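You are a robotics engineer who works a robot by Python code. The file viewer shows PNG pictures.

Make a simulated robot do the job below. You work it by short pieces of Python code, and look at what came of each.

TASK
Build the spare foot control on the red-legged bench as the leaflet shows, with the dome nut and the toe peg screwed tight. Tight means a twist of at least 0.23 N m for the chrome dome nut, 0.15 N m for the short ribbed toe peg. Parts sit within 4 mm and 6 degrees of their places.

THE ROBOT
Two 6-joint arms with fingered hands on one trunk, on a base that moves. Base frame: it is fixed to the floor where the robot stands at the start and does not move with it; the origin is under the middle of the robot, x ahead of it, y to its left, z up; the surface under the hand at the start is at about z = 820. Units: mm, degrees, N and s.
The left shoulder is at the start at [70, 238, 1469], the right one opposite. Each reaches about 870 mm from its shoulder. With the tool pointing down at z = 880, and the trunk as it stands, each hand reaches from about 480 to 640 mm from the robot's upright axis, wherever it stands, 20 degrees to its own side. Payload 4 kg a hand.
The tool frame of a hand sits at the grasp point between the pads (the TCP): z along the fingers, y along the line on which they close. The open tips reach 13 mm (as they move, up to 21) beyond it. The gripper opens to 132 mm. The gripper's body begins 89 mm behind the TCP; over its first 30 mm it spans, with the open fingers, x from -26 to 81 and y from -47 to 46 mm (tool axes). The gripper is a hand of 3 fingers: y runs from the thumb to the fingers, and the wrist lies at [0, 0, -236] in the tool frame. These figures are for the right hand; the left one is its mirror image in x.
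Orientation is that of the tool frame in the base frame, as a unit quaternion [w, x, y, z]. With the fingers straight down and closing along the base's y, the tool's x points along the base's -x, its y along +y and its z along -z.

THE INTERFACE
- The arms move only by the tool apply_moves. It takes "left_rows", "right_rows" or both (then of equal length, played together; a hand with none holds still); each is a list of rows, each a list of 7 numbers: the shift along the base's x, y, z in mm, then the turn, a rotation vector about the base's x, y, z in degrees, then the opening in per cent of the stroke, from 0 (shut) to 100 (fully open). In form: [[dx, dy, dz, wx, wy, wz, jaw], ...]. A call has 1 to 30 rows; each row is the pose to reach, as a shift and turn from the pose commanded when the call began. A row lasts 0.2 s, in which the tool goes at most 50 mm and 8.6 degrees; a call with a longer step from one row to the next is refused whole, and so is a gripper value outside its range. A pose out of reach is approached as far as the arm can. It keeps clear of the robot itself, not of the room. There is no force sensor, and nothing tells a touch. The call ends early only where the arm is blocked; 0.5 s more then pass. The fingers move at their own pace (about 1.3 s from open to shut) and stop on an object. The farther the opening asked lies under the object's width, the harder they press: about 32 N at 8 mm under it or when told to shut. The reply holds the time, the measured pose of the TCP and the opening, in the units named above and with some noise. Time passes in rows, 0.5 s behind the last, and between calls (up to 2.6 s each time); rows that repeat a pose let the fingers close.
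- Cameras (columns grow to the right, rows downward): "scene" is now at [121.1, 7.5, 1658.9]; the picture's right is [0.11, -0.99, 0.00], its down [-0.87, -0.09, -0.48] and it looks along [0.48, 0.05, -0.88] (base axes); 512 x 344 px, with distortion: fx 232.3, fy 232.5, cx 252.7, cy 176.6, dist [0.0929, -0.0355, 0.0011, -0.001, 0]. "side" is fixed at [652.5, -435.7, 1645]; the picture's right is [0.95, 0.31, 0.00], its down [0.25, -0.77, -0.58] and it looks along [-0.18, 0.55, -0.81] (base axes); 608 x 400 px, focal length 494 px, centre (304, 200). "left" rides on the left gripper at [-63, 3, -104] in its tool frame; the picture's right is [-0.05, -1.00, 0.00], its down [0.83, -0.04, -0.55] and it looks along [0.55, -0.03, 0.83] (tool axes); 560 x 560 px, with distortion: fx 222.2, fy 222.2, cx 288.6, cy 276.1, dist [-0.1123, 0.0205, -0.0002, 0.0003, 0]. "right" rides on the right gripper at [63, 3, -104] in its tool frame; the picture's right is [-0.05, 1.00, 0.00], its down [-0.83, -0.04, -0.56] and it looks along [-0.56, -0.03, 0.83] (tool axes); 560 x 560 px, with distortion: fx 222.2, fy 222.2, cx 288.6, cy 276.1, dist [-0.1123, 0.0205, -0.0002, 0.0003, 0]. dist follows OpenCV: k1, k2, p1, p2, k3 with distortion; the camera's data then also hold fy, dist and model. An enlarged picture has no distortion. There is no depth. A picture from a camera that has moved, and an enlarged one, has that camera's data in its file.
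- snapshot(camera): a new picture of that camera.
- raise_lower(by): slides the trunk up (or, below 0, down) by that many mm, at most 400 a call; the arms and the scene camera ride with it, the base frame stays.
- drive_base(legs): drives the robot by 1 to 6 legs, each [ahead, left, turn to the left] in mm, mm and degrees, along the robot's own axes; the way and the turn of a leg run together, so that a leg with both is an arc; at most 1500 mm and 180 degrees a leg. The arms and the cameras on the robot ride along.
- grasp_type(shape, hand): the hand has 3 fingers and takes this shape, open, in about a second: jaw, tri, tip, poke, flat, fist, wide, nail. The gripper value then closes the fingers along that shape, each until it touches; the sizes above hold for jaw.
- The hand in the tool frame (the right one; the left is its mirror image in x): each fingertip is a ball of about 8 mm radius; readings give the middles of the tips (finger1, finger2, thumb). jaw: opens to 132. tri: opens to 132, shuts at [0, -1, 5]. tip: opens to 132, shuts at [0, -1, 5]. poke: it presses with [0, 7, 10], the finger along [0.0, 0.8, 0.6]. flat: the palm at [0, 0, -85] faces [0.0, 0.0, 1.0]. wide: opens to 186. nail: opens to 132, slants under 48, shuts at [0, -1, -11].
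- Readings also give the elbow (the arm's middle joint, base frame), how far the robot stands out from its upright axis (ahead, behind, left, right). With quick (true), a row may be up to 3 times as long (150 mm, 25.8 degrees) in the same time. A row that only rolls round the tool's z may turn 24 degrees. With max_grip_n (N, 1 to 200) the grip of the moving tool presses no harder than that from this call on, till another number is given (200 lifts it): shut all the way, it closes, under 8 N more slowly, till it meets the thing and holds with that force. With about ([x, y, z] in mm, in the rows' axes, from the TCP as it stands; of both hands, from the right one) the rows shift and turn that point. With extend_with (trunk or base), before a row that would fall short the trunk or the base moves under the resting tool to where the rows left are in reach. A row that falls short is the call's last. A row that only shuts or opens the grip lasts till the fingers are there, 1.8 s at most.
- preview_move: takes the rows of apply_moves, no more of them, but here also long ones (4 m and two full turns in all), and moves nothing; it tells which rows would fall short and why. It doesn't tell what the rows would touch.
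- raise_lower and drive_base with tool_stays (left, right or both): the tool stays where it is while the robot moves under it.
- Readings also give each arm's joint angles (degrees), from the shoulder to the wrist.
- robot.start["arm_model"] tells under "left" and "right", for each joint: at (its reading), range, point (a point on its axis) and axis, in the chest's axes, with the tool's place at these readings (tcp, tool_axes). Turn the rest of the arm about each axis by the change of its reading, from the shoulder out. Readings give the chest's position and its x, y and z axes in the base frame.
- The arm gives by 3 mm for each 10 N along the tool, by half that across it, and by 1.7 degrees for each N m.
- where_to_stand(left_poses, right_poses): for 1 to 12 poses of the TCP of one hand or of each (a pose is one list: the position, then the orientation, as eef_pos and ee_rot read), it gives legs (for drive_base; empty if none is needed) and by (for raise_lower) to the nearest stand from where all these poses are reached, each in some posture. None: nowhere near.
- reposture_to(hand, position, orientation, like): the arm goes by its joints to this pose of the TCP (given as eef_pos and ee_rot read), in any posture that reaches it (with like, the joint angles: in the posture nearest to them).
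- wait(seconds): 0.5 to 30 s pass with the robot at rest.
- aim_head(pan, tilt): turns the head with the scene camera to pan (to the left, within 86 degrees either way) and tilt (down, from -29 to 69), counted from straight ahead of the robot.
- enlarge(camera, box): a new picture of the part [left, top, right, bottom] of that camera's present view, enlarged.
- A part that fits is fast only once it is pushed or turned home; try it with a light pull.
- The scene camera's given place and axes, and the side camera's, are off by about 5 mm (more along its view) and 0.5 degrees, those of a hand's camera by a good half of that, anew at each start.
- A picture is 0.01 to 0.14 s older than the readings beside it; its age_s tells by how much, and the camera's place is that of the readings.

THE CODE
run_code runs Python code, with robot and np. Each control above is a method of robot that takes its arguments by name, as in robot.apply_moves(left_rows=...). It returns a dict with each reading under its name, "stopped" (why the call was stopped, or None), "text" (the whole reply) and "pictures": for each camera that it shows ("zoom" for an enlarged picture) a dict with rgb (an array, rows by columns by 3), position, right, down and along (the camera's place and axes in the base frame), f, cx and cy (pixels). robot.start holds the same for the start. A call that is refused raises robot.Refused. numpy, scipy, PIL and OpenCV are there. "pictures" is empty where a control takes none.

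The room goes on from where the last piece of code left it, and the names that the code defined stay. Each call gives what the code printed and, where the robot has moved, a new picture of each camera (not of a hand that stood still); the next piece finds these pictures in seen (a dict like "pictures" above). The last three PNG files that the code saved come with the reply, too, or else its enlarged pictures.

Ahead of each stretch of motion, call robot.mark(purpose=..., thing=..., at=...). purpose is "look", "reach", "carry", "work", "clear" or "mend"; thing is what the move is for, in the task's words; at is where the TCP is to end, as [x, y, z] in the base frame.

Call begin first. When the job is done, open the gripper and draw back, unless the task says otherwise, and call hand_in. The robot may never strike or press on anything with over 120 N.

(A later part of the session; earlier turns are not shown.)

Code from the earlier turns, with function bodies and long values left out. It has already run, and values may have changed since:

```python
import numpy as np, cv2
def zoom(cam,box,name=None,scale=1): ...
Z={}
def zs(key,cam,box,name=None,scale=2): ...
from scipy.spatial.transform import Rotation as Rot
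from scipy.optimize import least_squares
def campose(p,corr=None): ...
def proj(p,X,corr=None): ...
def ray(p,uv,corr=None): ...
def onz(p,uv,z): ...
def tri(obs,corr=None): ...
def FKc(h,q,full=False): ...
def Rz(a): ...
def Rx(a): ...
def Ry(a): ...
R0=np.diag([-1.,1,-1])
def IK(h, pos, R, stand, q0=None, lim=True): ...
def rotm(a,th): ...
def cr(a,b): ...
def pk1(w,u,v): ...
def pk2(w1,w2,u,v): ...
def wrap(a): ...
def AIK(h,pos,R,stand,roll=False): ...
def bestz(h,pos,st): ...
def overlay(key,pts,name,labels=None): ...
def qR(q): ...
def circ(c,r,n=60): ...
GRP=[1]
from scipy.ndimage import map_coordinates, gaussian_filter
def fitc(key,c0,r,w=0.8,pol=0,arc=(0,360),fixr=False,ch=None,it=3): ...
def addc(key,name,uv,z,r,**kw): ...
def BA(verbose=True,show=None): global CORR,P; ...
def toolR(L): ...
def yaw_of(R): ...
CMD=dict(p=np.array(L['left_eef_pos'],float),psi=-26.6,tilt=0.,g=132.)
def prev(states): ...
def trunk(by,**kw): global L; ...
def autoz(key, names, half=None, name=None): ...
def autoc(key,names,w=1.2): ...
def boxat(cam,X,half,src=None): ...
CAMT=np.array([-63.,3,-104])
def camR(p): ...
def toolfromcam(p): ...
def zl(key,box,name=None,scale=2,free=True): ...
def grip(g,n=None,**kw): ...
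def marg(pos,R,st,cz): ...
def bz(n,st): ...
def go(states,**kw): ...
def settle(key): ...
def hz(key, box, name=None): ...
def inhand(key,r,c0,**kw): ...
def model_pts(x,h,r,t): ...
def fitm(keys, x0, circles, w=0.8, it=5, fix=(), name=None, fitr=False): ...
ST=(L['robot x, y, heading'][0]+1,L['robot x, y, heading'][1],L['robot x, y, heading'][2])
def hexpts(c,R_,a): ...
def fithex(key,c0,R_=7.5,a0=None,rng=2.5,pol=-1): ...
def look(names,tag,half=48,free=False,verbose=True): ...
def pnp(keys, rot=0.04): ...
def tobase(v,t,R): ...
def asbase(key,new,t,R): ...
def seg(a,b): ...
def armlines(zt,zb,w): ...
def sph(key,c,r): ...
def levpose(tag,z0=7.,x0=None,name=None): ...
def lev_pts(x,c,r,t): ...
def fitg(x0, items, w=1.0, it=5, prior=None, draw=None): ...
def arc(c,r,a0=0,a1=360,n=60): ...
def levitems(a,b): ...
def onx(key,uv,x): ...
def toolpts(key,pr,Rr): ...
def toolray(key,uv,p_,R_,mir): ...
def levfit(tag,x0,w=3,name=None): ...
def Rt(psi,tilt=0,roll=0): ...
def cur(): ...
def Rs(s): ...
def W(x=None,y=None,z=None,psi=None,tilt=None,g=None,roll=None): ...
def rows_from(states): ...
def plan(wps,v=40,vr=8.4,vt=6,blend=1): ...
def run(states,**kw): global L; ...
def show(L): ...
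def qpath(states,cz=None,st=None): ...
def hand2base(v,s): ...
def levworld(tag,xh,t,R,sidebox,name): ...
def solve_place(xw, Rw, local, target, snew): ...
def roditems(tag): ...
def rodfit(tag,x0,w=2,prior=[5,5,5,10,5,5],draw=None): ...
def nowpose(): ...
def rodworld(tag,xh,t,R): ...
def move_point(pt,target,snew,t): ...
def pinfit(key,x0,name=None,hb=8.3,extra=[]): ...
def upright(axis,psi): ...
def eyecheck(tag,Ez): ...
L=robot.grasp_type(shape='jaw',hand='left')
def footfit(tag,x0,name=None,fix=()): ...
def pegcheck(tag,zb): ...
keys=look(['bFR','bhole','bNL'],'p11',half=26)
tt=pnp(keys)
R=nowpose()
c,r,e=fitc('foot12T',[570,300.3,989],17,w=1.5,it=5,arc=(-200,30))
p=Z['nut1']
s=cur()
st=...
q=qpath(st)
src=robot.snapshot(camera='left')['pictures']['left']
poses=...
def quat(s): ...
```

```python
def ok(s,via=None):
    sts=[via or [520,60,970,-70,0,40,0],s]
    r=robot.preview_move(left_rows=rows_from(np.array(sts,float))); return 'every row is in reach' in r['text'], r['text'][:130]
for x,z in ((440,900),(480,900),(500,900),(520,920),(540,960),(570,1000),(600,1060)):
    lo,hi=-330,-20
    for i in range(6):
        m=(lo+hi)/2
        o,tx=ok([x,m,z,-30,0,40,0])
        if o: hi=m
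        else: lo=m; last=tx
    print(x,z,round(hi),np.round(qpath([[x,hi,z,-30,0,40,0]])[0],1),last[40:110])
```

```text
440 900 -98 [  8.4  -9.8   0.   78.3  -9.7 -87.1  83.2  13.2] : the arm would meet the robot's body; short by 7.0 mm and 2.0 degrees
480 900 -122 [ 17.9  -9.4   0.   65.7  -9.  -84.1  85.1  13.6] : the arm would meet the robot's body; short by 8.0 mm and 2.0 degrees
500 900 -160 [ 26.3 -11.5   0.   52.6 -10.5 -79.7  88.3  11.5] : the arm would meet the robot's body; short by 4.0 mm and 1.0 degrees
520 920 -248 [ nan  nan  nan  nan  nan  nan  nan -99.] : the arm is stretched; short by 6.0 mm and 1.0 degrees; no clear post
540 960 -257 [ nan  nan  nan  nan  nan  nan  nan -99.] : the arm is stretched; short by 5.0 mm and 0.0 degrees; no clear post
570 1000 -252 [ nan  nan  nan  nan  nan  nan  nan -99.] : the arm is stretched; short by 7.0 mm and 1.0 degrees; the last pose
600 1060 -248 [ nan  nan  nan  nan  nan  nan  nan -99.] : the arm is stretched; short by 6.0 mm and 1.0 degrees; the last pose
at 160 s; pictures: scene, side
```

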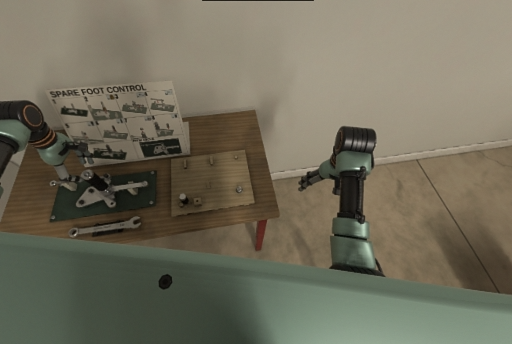

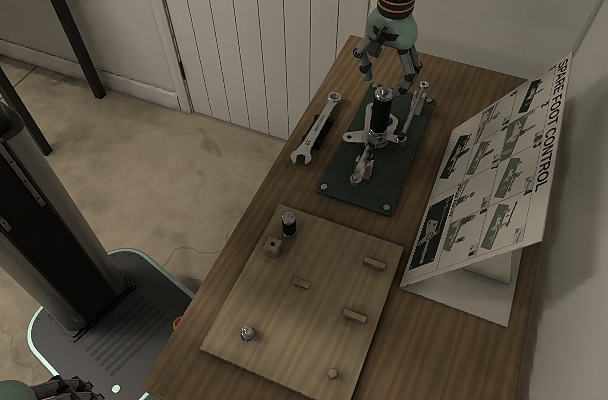

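```python
ST=(-50.4,-87.0,-21.2)
poses=[[463,-179,885,-30,0,30,0],[463,-179,847,-30,0,30,0],[570,300,1030,45,0,30,0],[570,300,1000,45,0,30,0],[464,33,870,-60,0,30,0],[557,166,915,35,0,30,0],[560,200,1020,0,0,30,0]]
out=[]
for dx in (0,-20,-40,20):
  for dy in (0,-30,-60,-90):
    for dth in (0,-3,-6):
        q=qpath(poses,1489,(ST[0]+dx,ST[1]+dy,ST[2]+dth))
        if np.isnan(q).any(): continue
        m1=q[0,1]+9.5; m2=62-q[2,1]; m3=q[:,3].min()-32
        out.append((min(m1*2,m2,m3),dx,dy,dth,m1,m2,m3,q[2,0],q[2,3]))
out.sort(reverse=True); print(np.round(np.array(out[:14]),1))
```

```text
[[  8.8 -40.  -60.   -3.    5.    9.2   8.8  21.   48.1]
 [  7.7 -20.  -90.    0.    3.9  10.    7.7  22.5  47.2]
 [  5.7 -20.  -60.   -3.    3.8   5.7  18.4  12.1  56.4]
 [  5.4   0.  -90.    0.    2.7   6.5  17.4  13.7  55.4]
 [  5.  -40.  -30.   -6.    5.    5.   14.5  11.1  56.6]
 [  4.9 -20.  -90.   -3.    6.9   4.9  10.5  14.7  49.5]
 [  4.8 -40.    0.   -6.    2.4   6.7   6.3  10.5  61.6]
 [  4.4 -40.  -30.   -3.    2.2  10.5   8.4  18.8  54.4]
 [  4.3 -40.  -60.    0.    2.2  14.1   5.3  28.1  45.2]
 [  4.  -40.  -60.   -6.    8.    4.   11.5  13.1  50.3]
 [  2.6  20.  -90.    0.    1.4   2.6  25.    5.1  62.4]
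 [  2.  -20.    0.   -6.    1.    2.8  14.3   2.5  68.3]
 [  1.8 -20.  -60.    0.    0.9  11.1  15.9  19.6  54.1]
 [  1.8 -20.  -30.   -3.    0.9   7.1  16.2  10.9  61.9]]
at 160 s; pictures: none, as the robot has not moved
```

```python
def basenow(L): return np.array(L['robot x, y, heading'],float)
b0=basenow(L); R_before=nowpose()
robot.mark(purpose='reach',thing='chrome dome nut',at=[463,-179,847.5])
L=robot.drive_base(legs=[[-5,-72,-3]]); GRP[0]+=1
b1=basenow(L); print(b0,b1,L['stopped'])
R_after=nowpose(); dth=Rot.from_matrix(R_after@R_before.T).as_rotvec(degrees=True); print(dth)
Rz=Rot.from_euler('z',dth[2],degrees=True).as_matrix()
CMD['p']=Rz@(CMD['p']-[b0[0],b0[1],0])+[b1[0],b1[1],0]; CMD['psi']+=dth[2]; ST=tuple(b1); show(L)
st=plan([W(530,100,990,-88,0,42,0),W(478,-120,905,-40,0,36),W(462,-180.5,880,-31,0,34)],v=[45,45,20],blend=1.5)
q=qpath(st); print(np.round(np.c_[st[:,:4],q],0))
print(robot.preview_move(left_rows=rows_from(np.vstack([st,[[462,-180.5,847,-31,0,30,0]]])))['text'][:200])
```

```text
[-50.4 -87.  -21.2] [ -82.1 -151.2  -24.5] None
[ 0.13 -0.08 -3.23]
Traceback (most recent call last):
  File "code128", line 8, in <module>
    CMD['p']=Rz@(CMD['p']-[b0[0],b0[1],0])+[b1[0],b1[1],0]; CMD['psi']+=dth[2]; ST=tuple(b1); show(L)
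                                                                                              ~~~~^^^
  File "code66", line 35, in show
    e=Rot.from_matrix(R@Rs(cur()).T).as_rotvec(degrees=True)
                        ~~^^^^^^^
  File "code66", line 5, in Rs
    def Rs(s): return Rt(s[3],s[4],s[6])
                      ~~^^^^^^^^^^^^^^^^
  File "code66", line 3, in Rt
    def Rt(psi,tilt=0,roll=0): return Rz(psi)@Ry(tilt)@Rx(roll)@R0
                                      ~~^^^^^
TypeError: 'numpy.ndarray' object is not callable
at 162 s; pictures: scene, right, left, side
```

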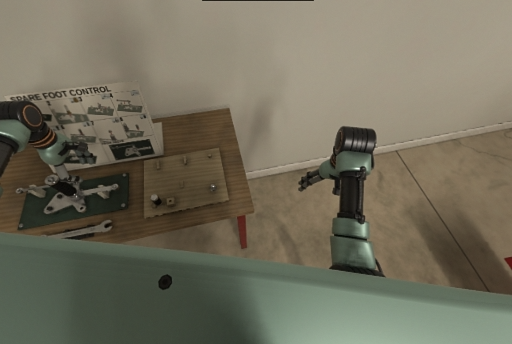

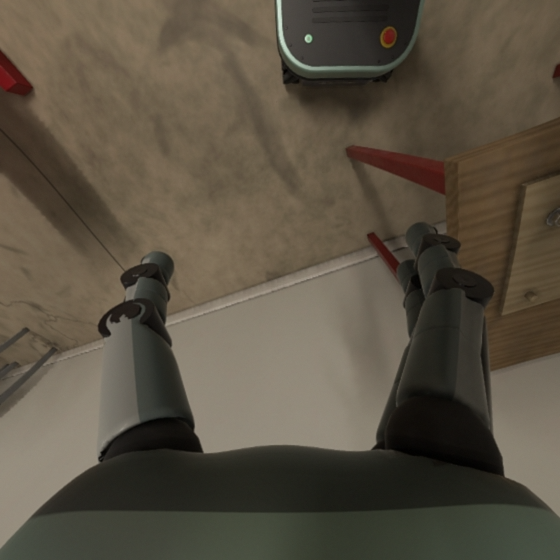

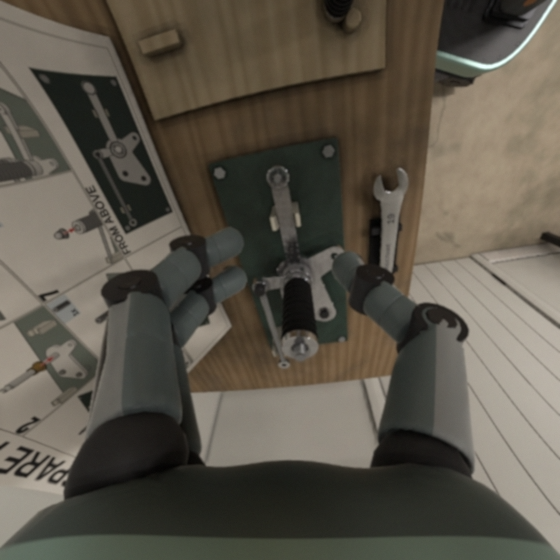

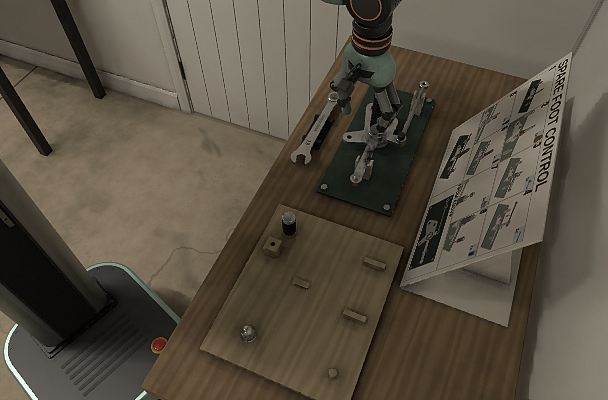

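```python
def Rz(a): return Rot.from_euler('z',a,degrees=True).as_matrix()
print(Ry(10)); show(L)
keys=look(['bNR','bFR','bNL'],'p12',half=24); tt=pnp(keys)
zl('stud3',boxat('left',P['stud']-[0,0,6],18),'a.png',free=False); Z['stud3']['position']=tt+Z['stud3']['R']@CAMT
zs('studC','scene',boxat('scene',P['stud']-[0,0,6],12),'b.png')
st=plan([W(530,100,990,-88,0,42,0),W(478,-120,905,-40,0,36),W(462,-180.5,880,-31,0,34)],v=[45,45,20],blend=1.5)
q=qpath(st); print(np.round(np.c_[st[:,:4],q],0))
print(robot.preview_move(left_rows=rows_from(np.vstack([st,[[462,-180.5,847,-31,0,30,0]]])))['text'][:200])
```

```text
[[ 0.98  0.    0.17]
 [ 0.    1.    0.  ]
 [-0.17  0.    0.98]]
t 161.9 stop None cmd [ 556.08  192.94 1018.25] psi -107.8 d [-3.88 -2.64  2.55] roterr [ 0.26 -0.05 -0.06] w 47.8
  tips [[-11.8, 31.8, 4.2], [11.5, 32.6, 5.2], [0.0, -32.8, 3.5]] q [8.5, 50.0, 0.0, 73.4, 49.2, -87.2, -6.2] chest z 1488.1
bNR [0.41 1.19 0.  ] a -5.0 R 6.96 s 349
bFR [0.39 1.16 0.  ] a -4.9 R 6.97 s 382
bNL [-0.07  0.59  0.  ] a 55.3 R 7.08 s 242
pnp tcp [ 551.73  189.64 1021.69] minus cmd [-4.34 -3.3   3.44] rot [ 0.02  0.   -0.06] res mm [-0.01 -0.13  0.12  0.04 -0.09  0.06]
[[ 552.  179. 1014. -105.   10.   48.    0.   73.   47.  -88.   -3.   27.]
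 [ 542.  144. 1003.  -97.    9.   43.    0.   77.   43.  -89.    8.   26.]
 [ 532.  105.  991.  -89.    9.   38.    0.   80.   37.  -91.   19.   24.]
 [ 522.   66.  977.  -81.   10.   32.    0.   81.   32.  -92.   29.   23.]
 [ 513.   28.  962.  -72.   10.   26.    0.   81.   25.  -93.   39.   22.]
 [ 504.  -10.  947.  -64.   11.   19.    0.   80.   19.  -92.   47.   23.]
 [ 495.  -49.  933.  -56.   12.   13.    0.   78.   13.  -91.   56.   24.]
 [ 486.  -87.  918.  -47.   14.    8.    0.   75.    7.  -89.   65.   26.]
 [ 478. -120.  905.  -40.   15.    3.    0.   72.    3.  -87.   73.   26.]
 [ 473. -140.  897.  -37.   16.    0.    0.   69.    0.  -85.   77.   23.]
 [ 468. -158.  889.  -34.   17.   -2.    0.   66.   -2.  -83.   81.   21.]
 [ 464. -174.  883.  -32.   18.   -4.    0.   63.   -4.  -82.   84.   19.]
 [ 462. -180.  880.  -31.   19.   -4.    0.   62.   -4.  -81.   86.   19.]]
every row is in reach
left fingertips at the last pose, as now bent (base frame): [[486.0, -159.0, 843.0], [466.0, -146.0, 843.0], [442.0, -208.0, 844.0]]
at 162 s; pictures: scene, side, c.png, a.png, b.png
```

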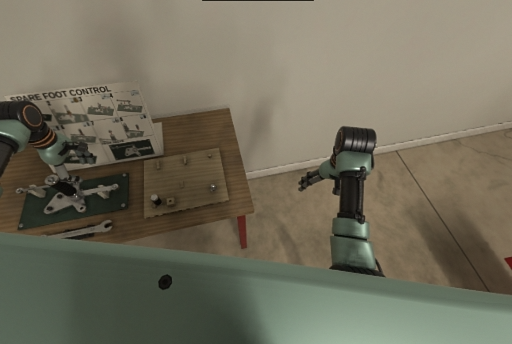

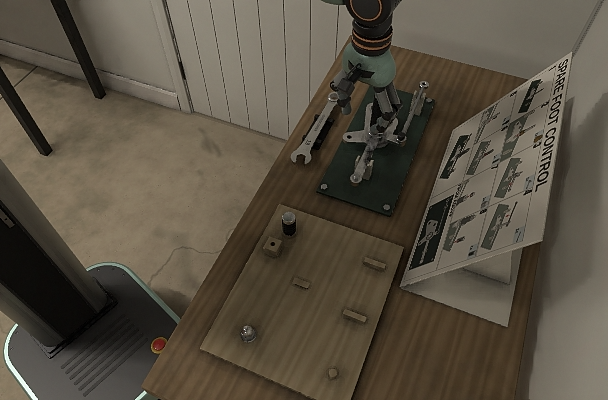

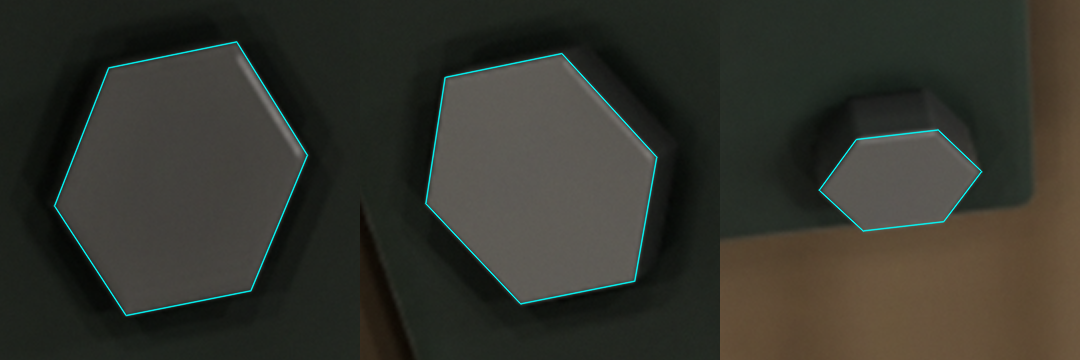

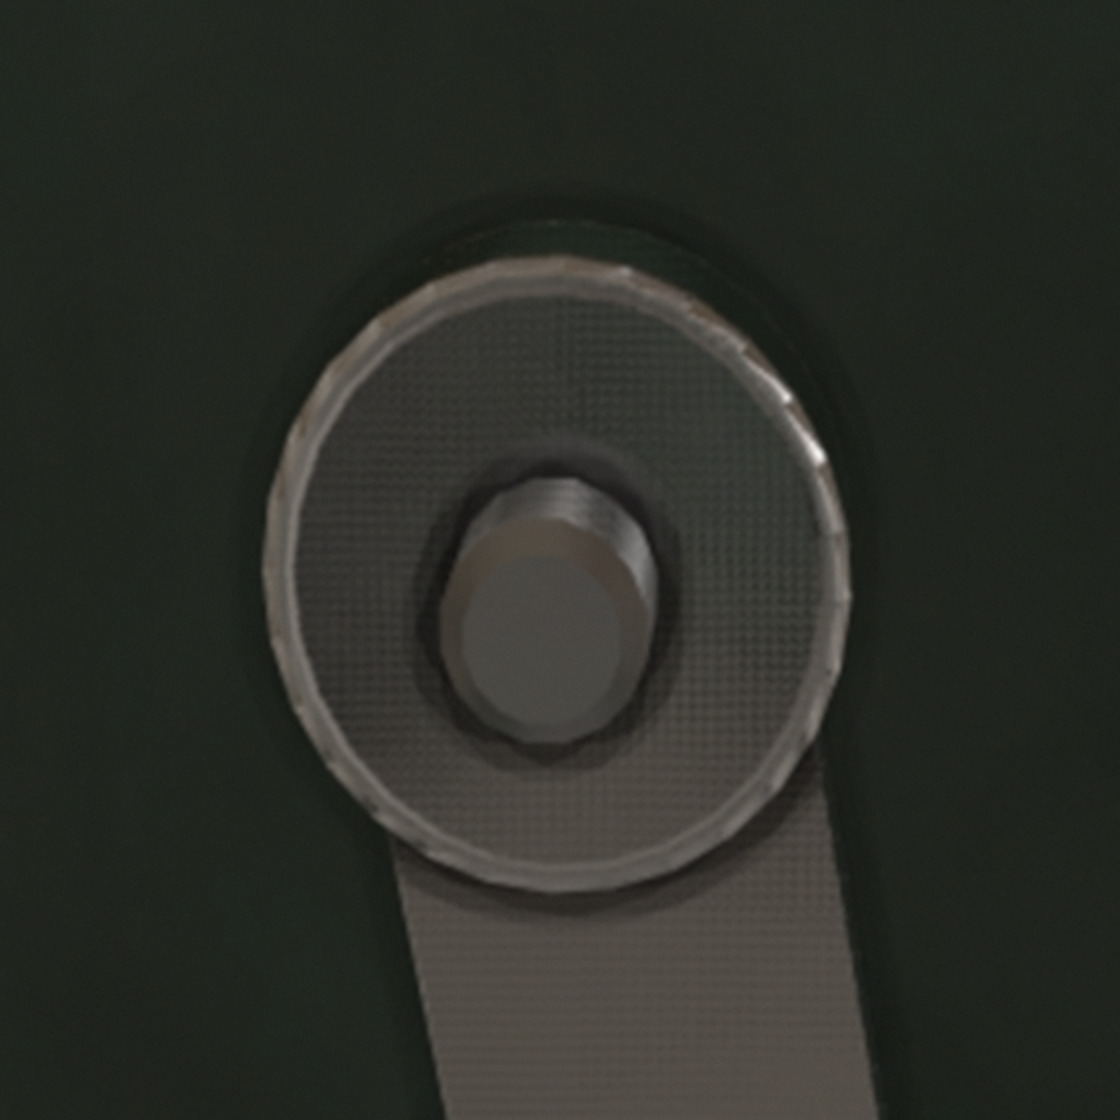

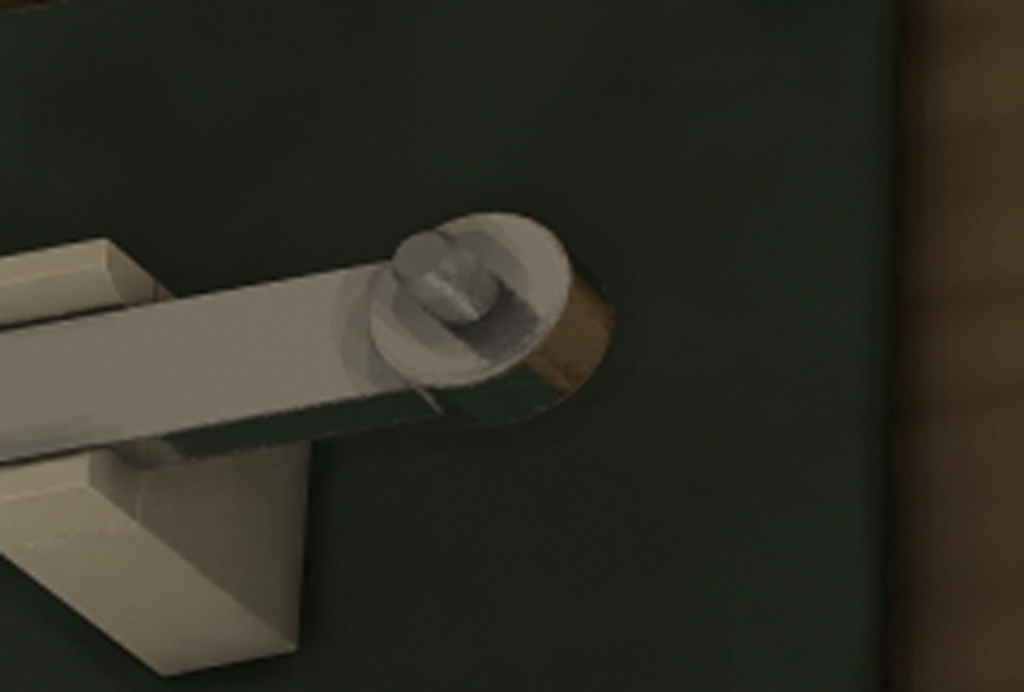

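```python
def twoview(k1,u1,k2,u2,r,zs_,w=0.5,arc1=(0,360),arc2=(0,360)):
    for zz in zs_:
        c1,r1,e1=fitc(k1,onz(Z[k1],u1,zz),r,w=w,arc=arc1); c2,r2,e2=fitc(k2,onz(Z[k2],u2,zz),r,w=w,arc=arc2)
        print(zz,c1[:2],round(r1,2),c2[:2],round(r2,2),c1[:2]-c2[:2])
twoview('stud2',(554,462),'stud3',(541,638),3.0,(886,888,890),w=0.3)
twoview('stud2',(573,555),'stud3',(557,574),11.7,(874,876,878))
CMD['p']=np.array([552.5,188.3,1020.8])
st=plan([W(530,100,990,-88,0,42,0),W(478,-120,905,-40,0,36),W(462,-180.5,880,-31,0,34)],v=[45,45,20],blend=1.5)
go(st)
src=robot.snapshot(camera='left')['pictures']['left']
zl('nut2',boxat('left',[463,-179,845],34,src),'a.png',free=False)
```

```text
886 [557.55 165.45] 2.99 [557.91 166.66] 3.0 [-0.37 -1.21]
888 [557.54 165.96] 2.97 [557.72 166.35] 2.97 [-0.18 -0.39]
890 [557.53 166.47] 2.95 [557.53 166.03] 2.95 [0.   0.43]
874 [557.53 165.36] 11.6 [557.89 166.68] 11.63 [-0.36 -1.32]
876 [557.52 165.85] 11.53 [557.71 166.38] 11.54 [-0.18 -0.53]
878 [557.52 166.34] 11.45 [557.53 166.08] 11.45 [-0.01  0.26]
t 165.6 stop None cmd [ 462.  -180.5  880. ] psi -31.0 d [-0.3  6.1 -1.9] roterr [ 0.06  0.22 -0.07] w 36.1
  tips [[-11.6, 25.0, 4.7], [12.7, 24.6, 5.3], [0.5, -26.3, 4.2]] q [17.7, -4.1, 0.0, 63.4, -4.0, -81.2, 85.2] chest z 1489.5
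at 166 s; pictures: scene, left, side, a.png
```

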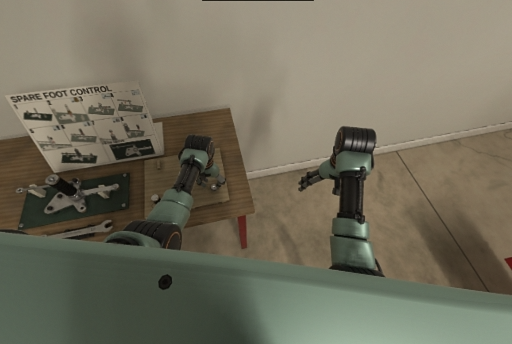

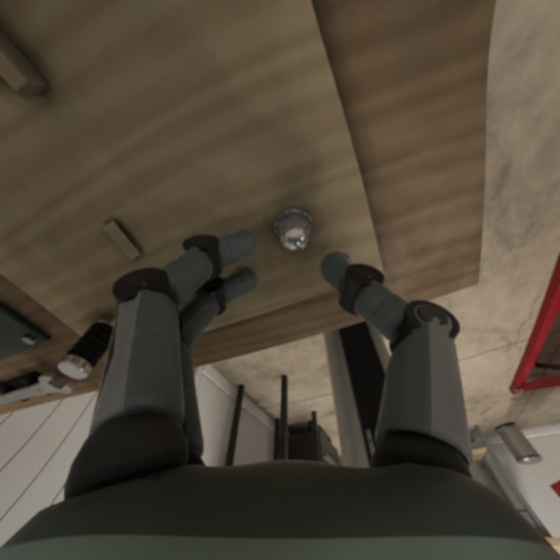

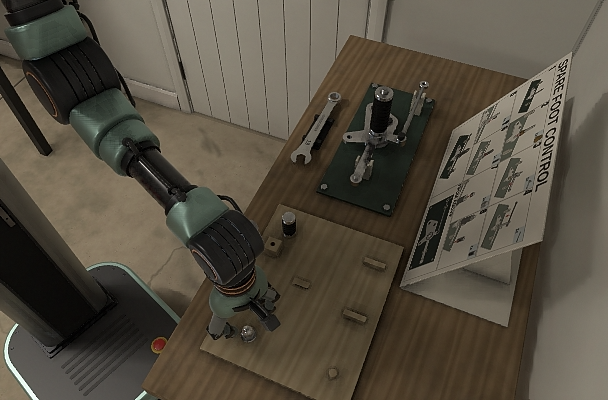

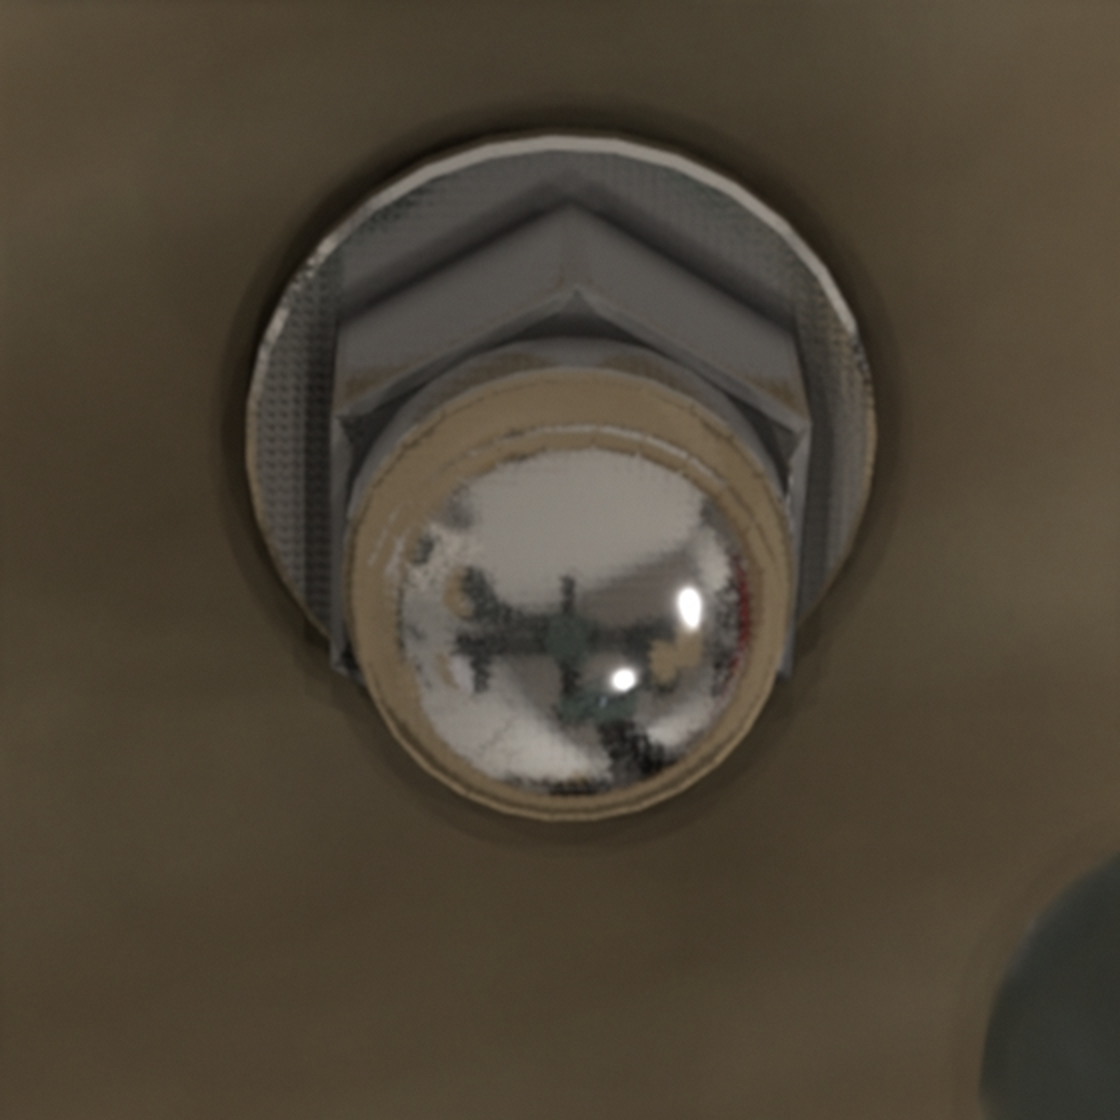

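```python
CMD['p']=CMD['p']+[0.5,4.6,-2.6]
p=Z['nut2']; print(p['tcp'])
for zz in (833,834,835):
    c,r,e=fitc('nut2',onz(p,(562,430),zz),13.5,w=0.6,arc=(-140,80)); print(c,r,e)
cf=c
for zz in (843,845,847):
    cs=np.array([onz(p,u,zz) for u in [(335,672),(335,416),(578,285),(810,428),(793,680)]]); d=np.diff(cs,axis=0)
    print(zz,np.linalg.norm(d,axis=1),np.degrees(np.arctan2(d[:,1],d[:,0])),(cs[0]+cs[3]+cs[1]+cs[4])/4)
for zz in (834,835,836):
    cs=np.array([onz(p,u,zz) for u in [(338,325),(570,200),(797,338)]]); print('hexbase',zz,cs,np.linalg.norm(cs[0]-cs[2]))
for zz in (848,850,852):
    print('dome',zz,onz(p,(570,605),zz),np.linalg.norm(onz(p,(350,605),zz)-onz(p,(791,605),zz)))
p=Z['nutS']
print(fitc('nutS',onz(p,(715,500),834),13.5,w=0.8,arc=(-190,20)))
for zz in (843,845,847):
    cs=np.array([onz(p,u,zz) for u in [(546,470),(640,575),(803,548),(858,400)]]); d=np.diff(cs,axis=0)
    print(zz,np.linalg.norm(d,axis=1),np.degrees(np.arctan2(d[:,1],d[:,0])),(cs[0]+cs[3])/2,'dome',onz(p,(695,405),zz+5))
```

```text
[ 461.82 -174.13  878.33]
[ 462.75 -179.43  833.  ] 13.628464980433963 0.01619629878675098
[ 463.12 -179.59  834.  ] 13.535583162611813 0.016039308100297654
[ 463.49 -179.75  835.  ] 13.443411443590872 0.015388755852344197
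843 [11.24 11.07 11.14 11.1 ] [ -29.35  -89.03 -150.22  151.18] [ 462.36 -179.32  843.  ]
845 [11.08 10.91 10.98 10.94] [ -29.35  -89.03 -150.22  151.18] [ 463.16 -179.67  845.  ]
847 [10.91 10.75 10.82 10.78] [ -29.35  -89.03 -150.22  151.18] [ 463.95 -180.02  847.  ]
hexbase 834 [[ 472.49 -173.87  834.  ]
 [ 472.61 -184.94  834.  ]
 [ 462.83 -190.69  834.  ]] 19.394230430117616
hexbase 835 [[ 472.79 -174.08  835.  ]
 [ 472.91 -185.06  835.  ]
 [ 463.2  -190.78  835.  ]] 19.26219170477106
hexbase 836 [[ 473.1  -174.28  836.  ]
 [ 473.21 -185.19  836.  ]
 [ 463.57 -190.86  836.  ]] 19.13015297942455
dome 848 [ 462.29 -179.21  848.  ] 17.614536191278997
dome 850 [ 463.11 -179.58  850.  ] 17.34942252121051
dome 852 [ 463.94 -179.94  852.  ] 17.084308851142076
(array([ 463.72, -179.5 ,  834.  ]), np.float64(13.361518311127517), 0.02444988267495652)
843 [10.21 11.23 10.98] [-28.7   27.72  91.29] [ 463.5  -178.97  843.  ] dome [ 463.39 -178.76  848.  ]
845 [10.18 11.2  10.95] [-28.7   27.72  91.29] [ 463.97 -179.62  845.  ] dome [ 463.86 -179.41  850.  ]
847 [10.16 11.17 10.92] [-28.7   27.72  91.29] [ 464.43 -180.26  847.  ] dome [ 464.32 -180.06  852.  ]
at 166 s; pictures: none, as the robot has not moved
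```

```python
p=hz('tipsJ',[210,205,370,365])
tips=[R0@np.array(t_) for t_ in L['left_fingertips']]
def ball(p,c,r=8):
    C,_=campose(p); d=(c-C)/np.linalg.norm(c-C); a=np.cross(d,[0,0,1]); a/=np.linalg.norm(a); b=np.cross(d,a); t=np.linspace(0,2*np.pi,60)
    return c+r*(np.outer(np.cos(t),a)+np.outer(np.sin(t),b))
overlay('tipsJ',[ball(p,c) for c in tips]+tips,'a.png'); print(tips)
```

```text
[array([11.6, 25. , -4.7]), array([-12.7,  24.6,  -5.3]), array([ -0.5, -26.3,  -4.2])]
at 166 s; pictures: a.png
```

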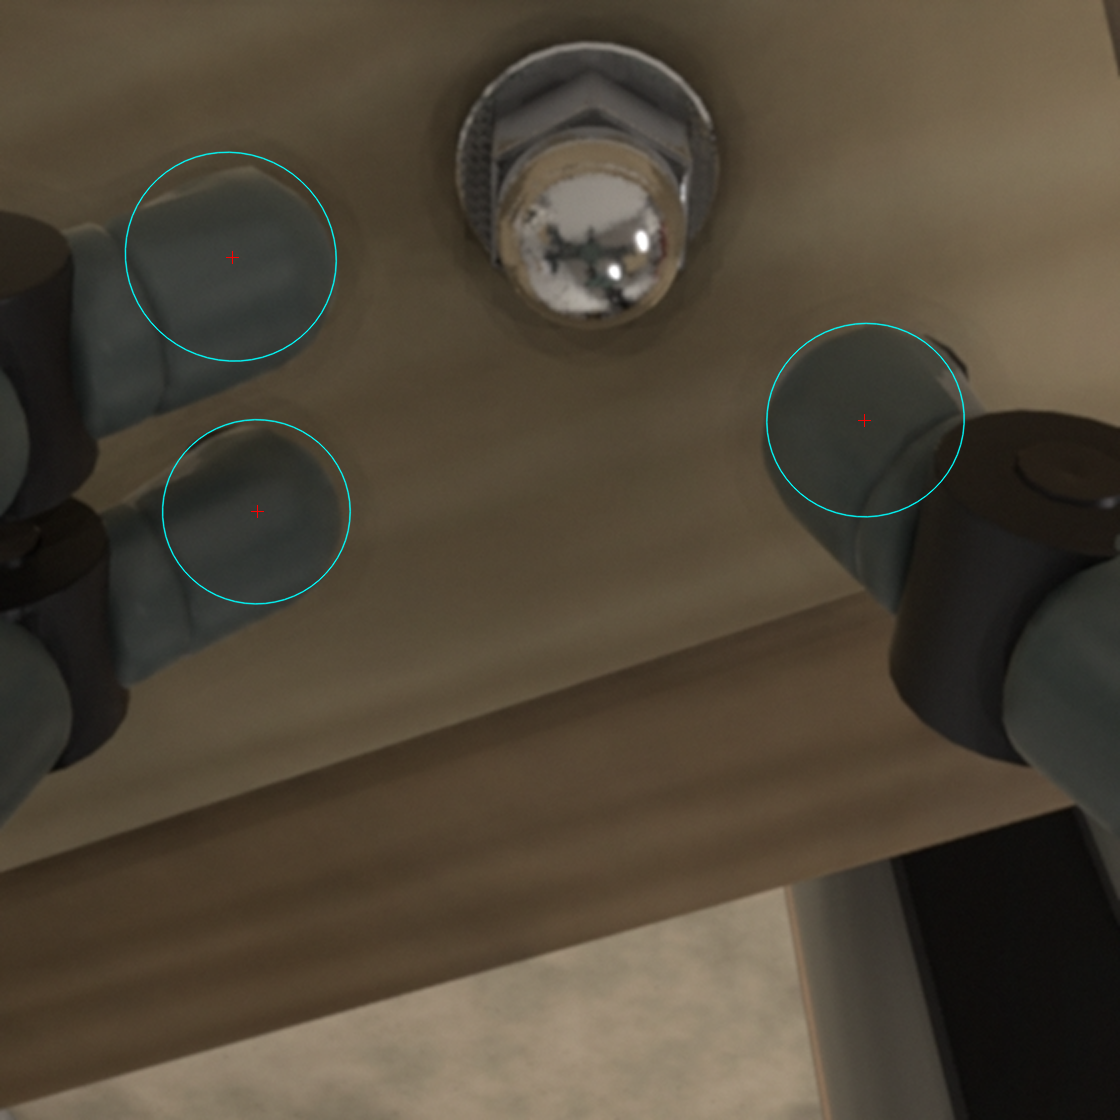

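```python
NUT=np.array([463.1,-179.6,832.])
s=np.array([0,0,0,-29.4,0,24,0.]); tgt=NUT-hand2base([0,1.6,0],s); tgt[2]=846.4
tc=tgt-(Z['nut2']['tcp']-CMD['p']); print(tc)
go(plan([W(tc[0],tc[1],tc[2]+14,-29.4,g=27),W(*tc,g=23)],v=[9,5],blend=0.5))
NB=[238,205,338,305]
p=hz('nut3',NB,'a.png')
for zz in (-13.4,-12.4,-11.4):
    print(fitc('nut3',[0+(zz+12.4)*.55,1.6,zz],13.5,w=2,arc=(-70,50),it=5))
```

```text
[ 462.99 -182.76  845.47]
t 167.1 stop None cmd [ 462.99 -182.76  845.47] psi -29.4 d [-0.29  1.16  1.93] roterr [ 0.17  0.19 -0.4 ] w 23.2
  tips [[-12.4, 19.7, 6.2], [12.3, 20.1, 5.6], [-0.1, -20.6, 4.0]] q [21.2, -4.4, 0.0, 52.4, -4.3, -73.7, 87.3] chest z 1489.5
(array([ -1.37,   1.96, -13.4 ]), np.float64(13.669568604351475), 0.02348701497372379)
(array([ -0.82,   1.97, -12.4 ]), np.float64(13.550951178143324), 0.023446025372713668)
(array([ -0.28,   1.98, -11.4 ]), np.float64(13.434590169133998), 0.024016679749822807)
at 167 s; pictures: scene, left, side, a.png
```

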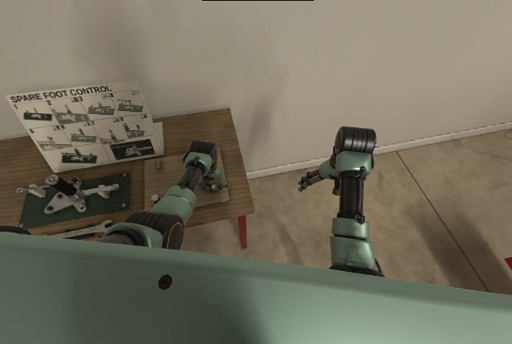

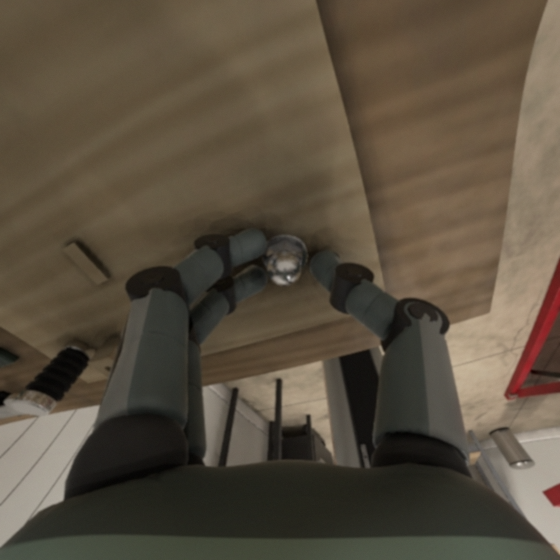

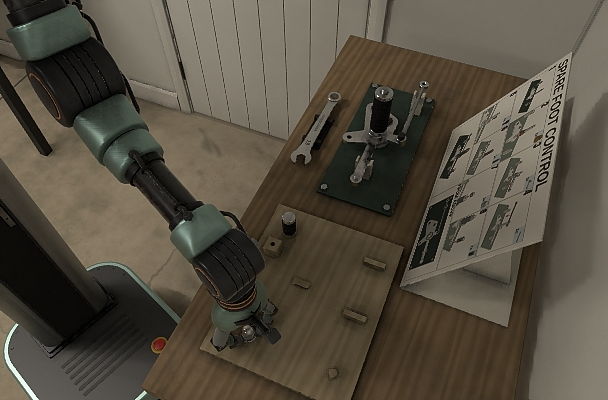

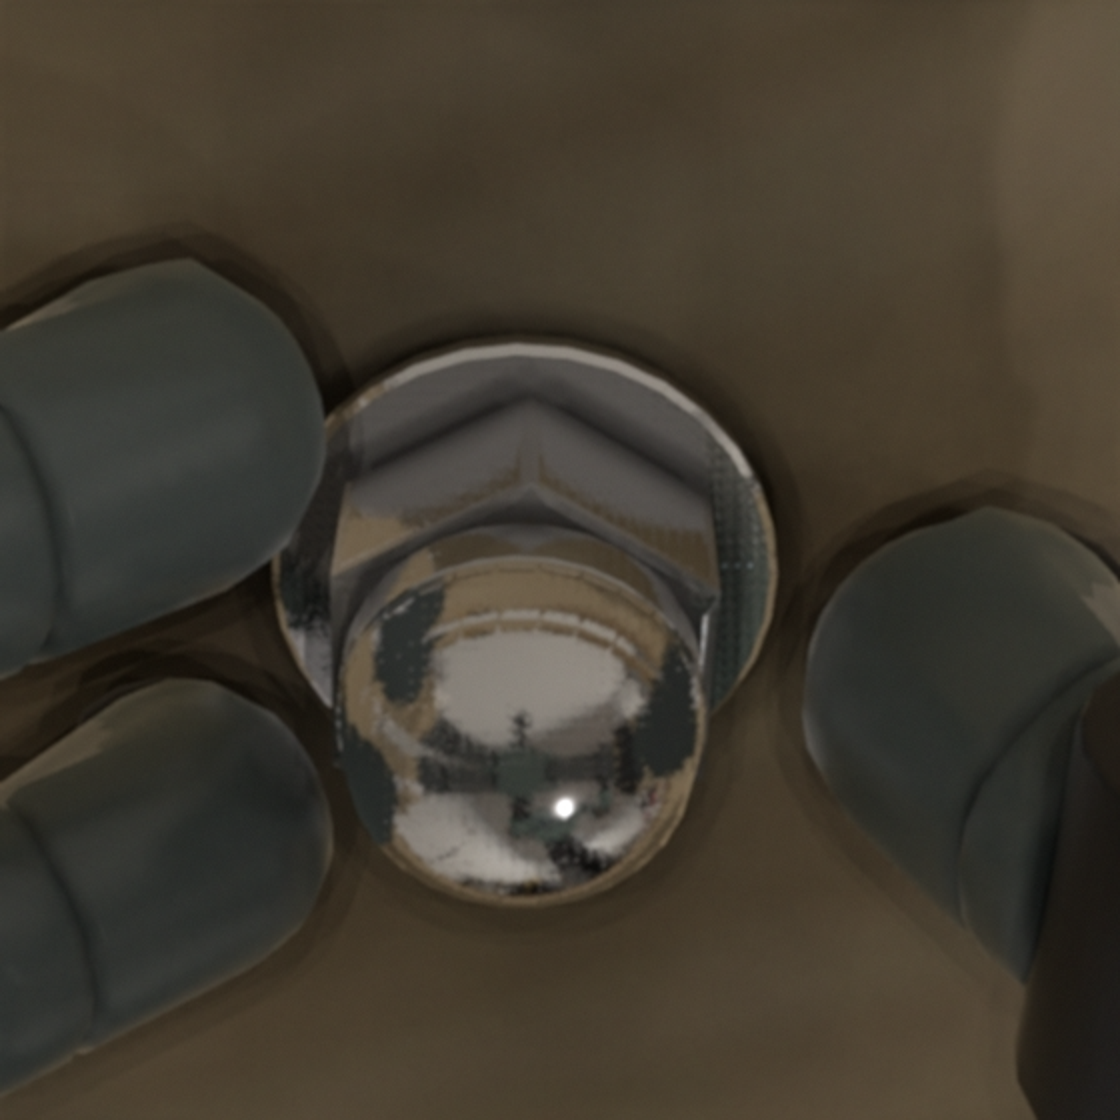

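```python
d=Rs(cur())@R0@np.array([-0.7,0.3,0]); s=cur(); s[:3]+=d; s[5]=17
s1=s.copy(); s1[5]=7.5
run([s,s1,s1,s1])
hz('nut4',NB,'b.png'); print(fitc('nut4',[0,1.8,-12.3],13.5,w=1,arc=(-70,20),it=5))
```

```text
t 168.4 stop None cmd [ 462.53 -182.16  845.47] psi -29.4 d [0.67 0.66 1.73] roterr [ 0.14  0.08 -0.4 ] w 16.7
  tips [[-12.0, 11.8, 4.2], [12.1, 12.9, 3.0], [0.3, -10.6, 1.0]] q [20.9, -4.4, 0.0, 52.9, -4.3, -73.9, 87.3] chest z 1489.5
(array([ -1.19,   2.68, -12.3 ]), np.float64(14.31879896396582), 0.020365551947492476)
at 168 s; pictures: scene, left, side, b.png
```

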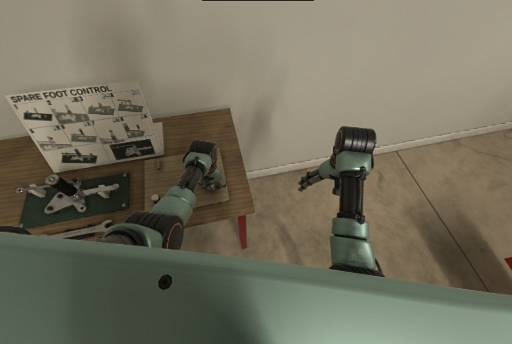

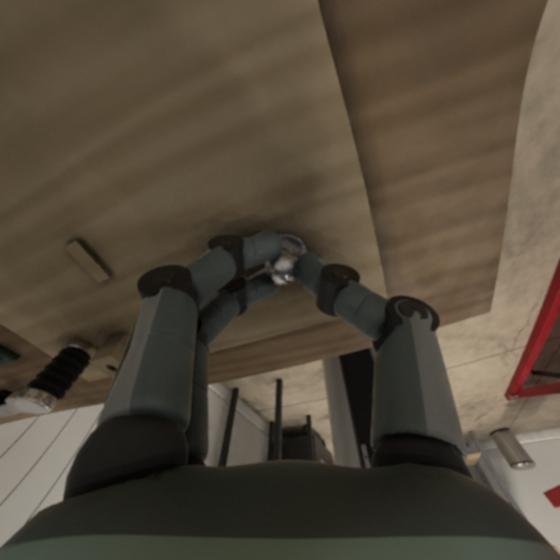

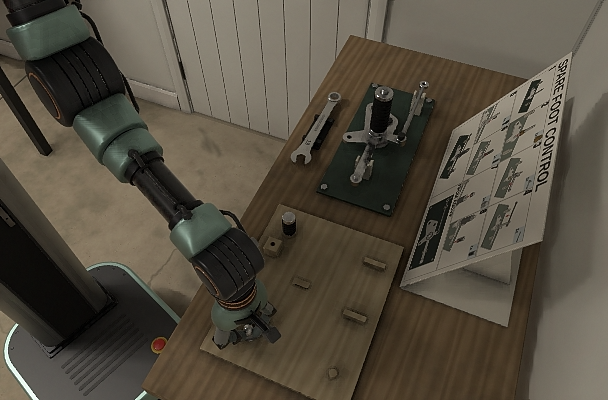

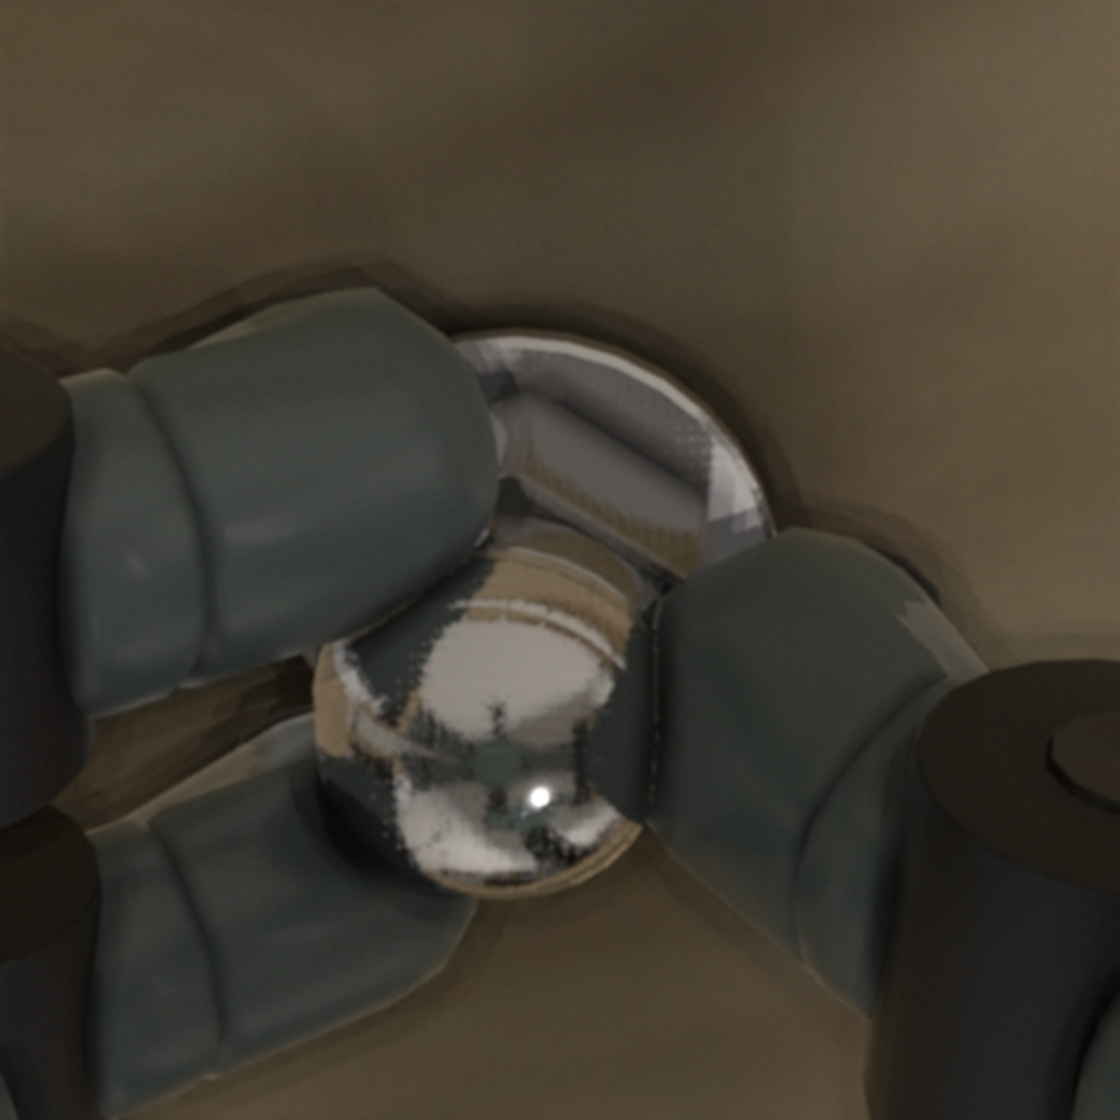

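```python
s=cur(); s[5]=12.0
run([s,s])
hz('nut5',NB,'a.png')
def nutfit(key,x0,name=None,fa=(-100,15),da=((95,135),(165,215)),prior=(3,3,1.5,8,4),w=1.0):
    # x: flange edge centre (3), tilt about x, tilt about y ; dome ball r 8.68, 16 above the flange edge
    p=Z[key]; G=gaussian_filter(p['rgb'].astype(float).mean(2),0.8); x=np.array(x0,float); x00=x.copy(); C,_=campose(p)
    def pts(x):
        t=np.radians(np.linspace(fa[0],fa[1],30)); out=[model_pts(x,0,13.535,t)]
        c=model_pts(x,16.,0.,t[:1])[0]; d=c-C; D=np.linalg.norm(d); d/=D; b=np.cross([0,0,1],d); b/=np.linalg.norm(b); a=np.cross(d,b)
        if a@(C-c)*0+a[:2]@(C-c)[:2]<0: a=-a
        b=np.cross([0,0,1],a); b-=d*(b@d); b/=np.linalg.norm(b)
        r=8.68; cc=c-d*r*r/D; rr=r*np.sqrt(1-r*r/D/D)
        for a0,a1 in da:
            t=np.radians(np.linspace(a0,a1,14)); out.append(cc+rr*(np.outer(np.cos(t),a)+np.outer(np.sin(t),b)))
        return out
    for it in range(5):
        data=[]
        for X in pts(x):
            u=proj(p,X); tg=np.gradient(u,axis=0); n=np.c_[tg[:,1],-tg[:,0]]; n/=np.linalg.norm(n,axis=1)[:,None]
            k=p['f']*p['scale']/np.linalg.norm(x[:3]-C); ss=np.linspace(-w,w,41)*k
            q=(u[:,None]+n[:,None]*ss[None,:,None])/p['scale']-.5
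            v=map_coordinates(G,[q[...,1],q[...,0]],order=3,mode='nearest'); gr=np.abs(np.gradient(v,axis=1)); j=gr[:,1:-1].argmax(1)+1
            data.append((u+n*ss[j][:,None],n,k))
        f=lambda y:np.r_[np.concatenate([((proj(p,X)-e)*n).sum(1)/k for X,(e,n,k) in zip(pts(y),data)]),(y-x00)/np.array(prior)*0.1]
        so=least_squares(f,x,loss='cauchy',f_scale=0.12); x=so.x; w=max(w*.7,.3)
    if name: overlay(key,pts(x),name)
    return x,round(float(np.median(np.abs(so.fun))),3)
print(nutfit('nut3',[-0.75,2,-12.3,0,0],fa=(-100,40)))
print(nutfit('nut4',[0,2.3,-12.3,-3,0],fa=(-75,10),name='b.png'))
print(nutfit('nut5',[0,2.3,-12.3,-2,0],fa=(-75,10),name='a.png'))
```

```text
t 169.3 stop None cmd [ 462.53 -182.16  845.47] psi -29.4 d [0.67 0.66 1.73] roterr [ 0.25  0.05 -0.4 ] w 14.9
  tips [[-12.0, 11.8, 4.2], [12.3, 10.4, 3.7], [-0.5, -12.4, 2.4]] q [20.9, -4.4, 0.0, 52.8, -4.3, -73.9, 87.3] chest z 1489.5
(array([ -2.76,   1.46, -17.56,  -3.94,  -2.46]), 0.044)
(array([ 0.13,  2.09, -9.2 , -3.21,  9.33]), 0.037)
(array([ -0.48,   1.42, -12.03,  -8.9 ,   5.2 ]), 0.069)
at 169 s; pictures: scene, side, b.png, a.png
```

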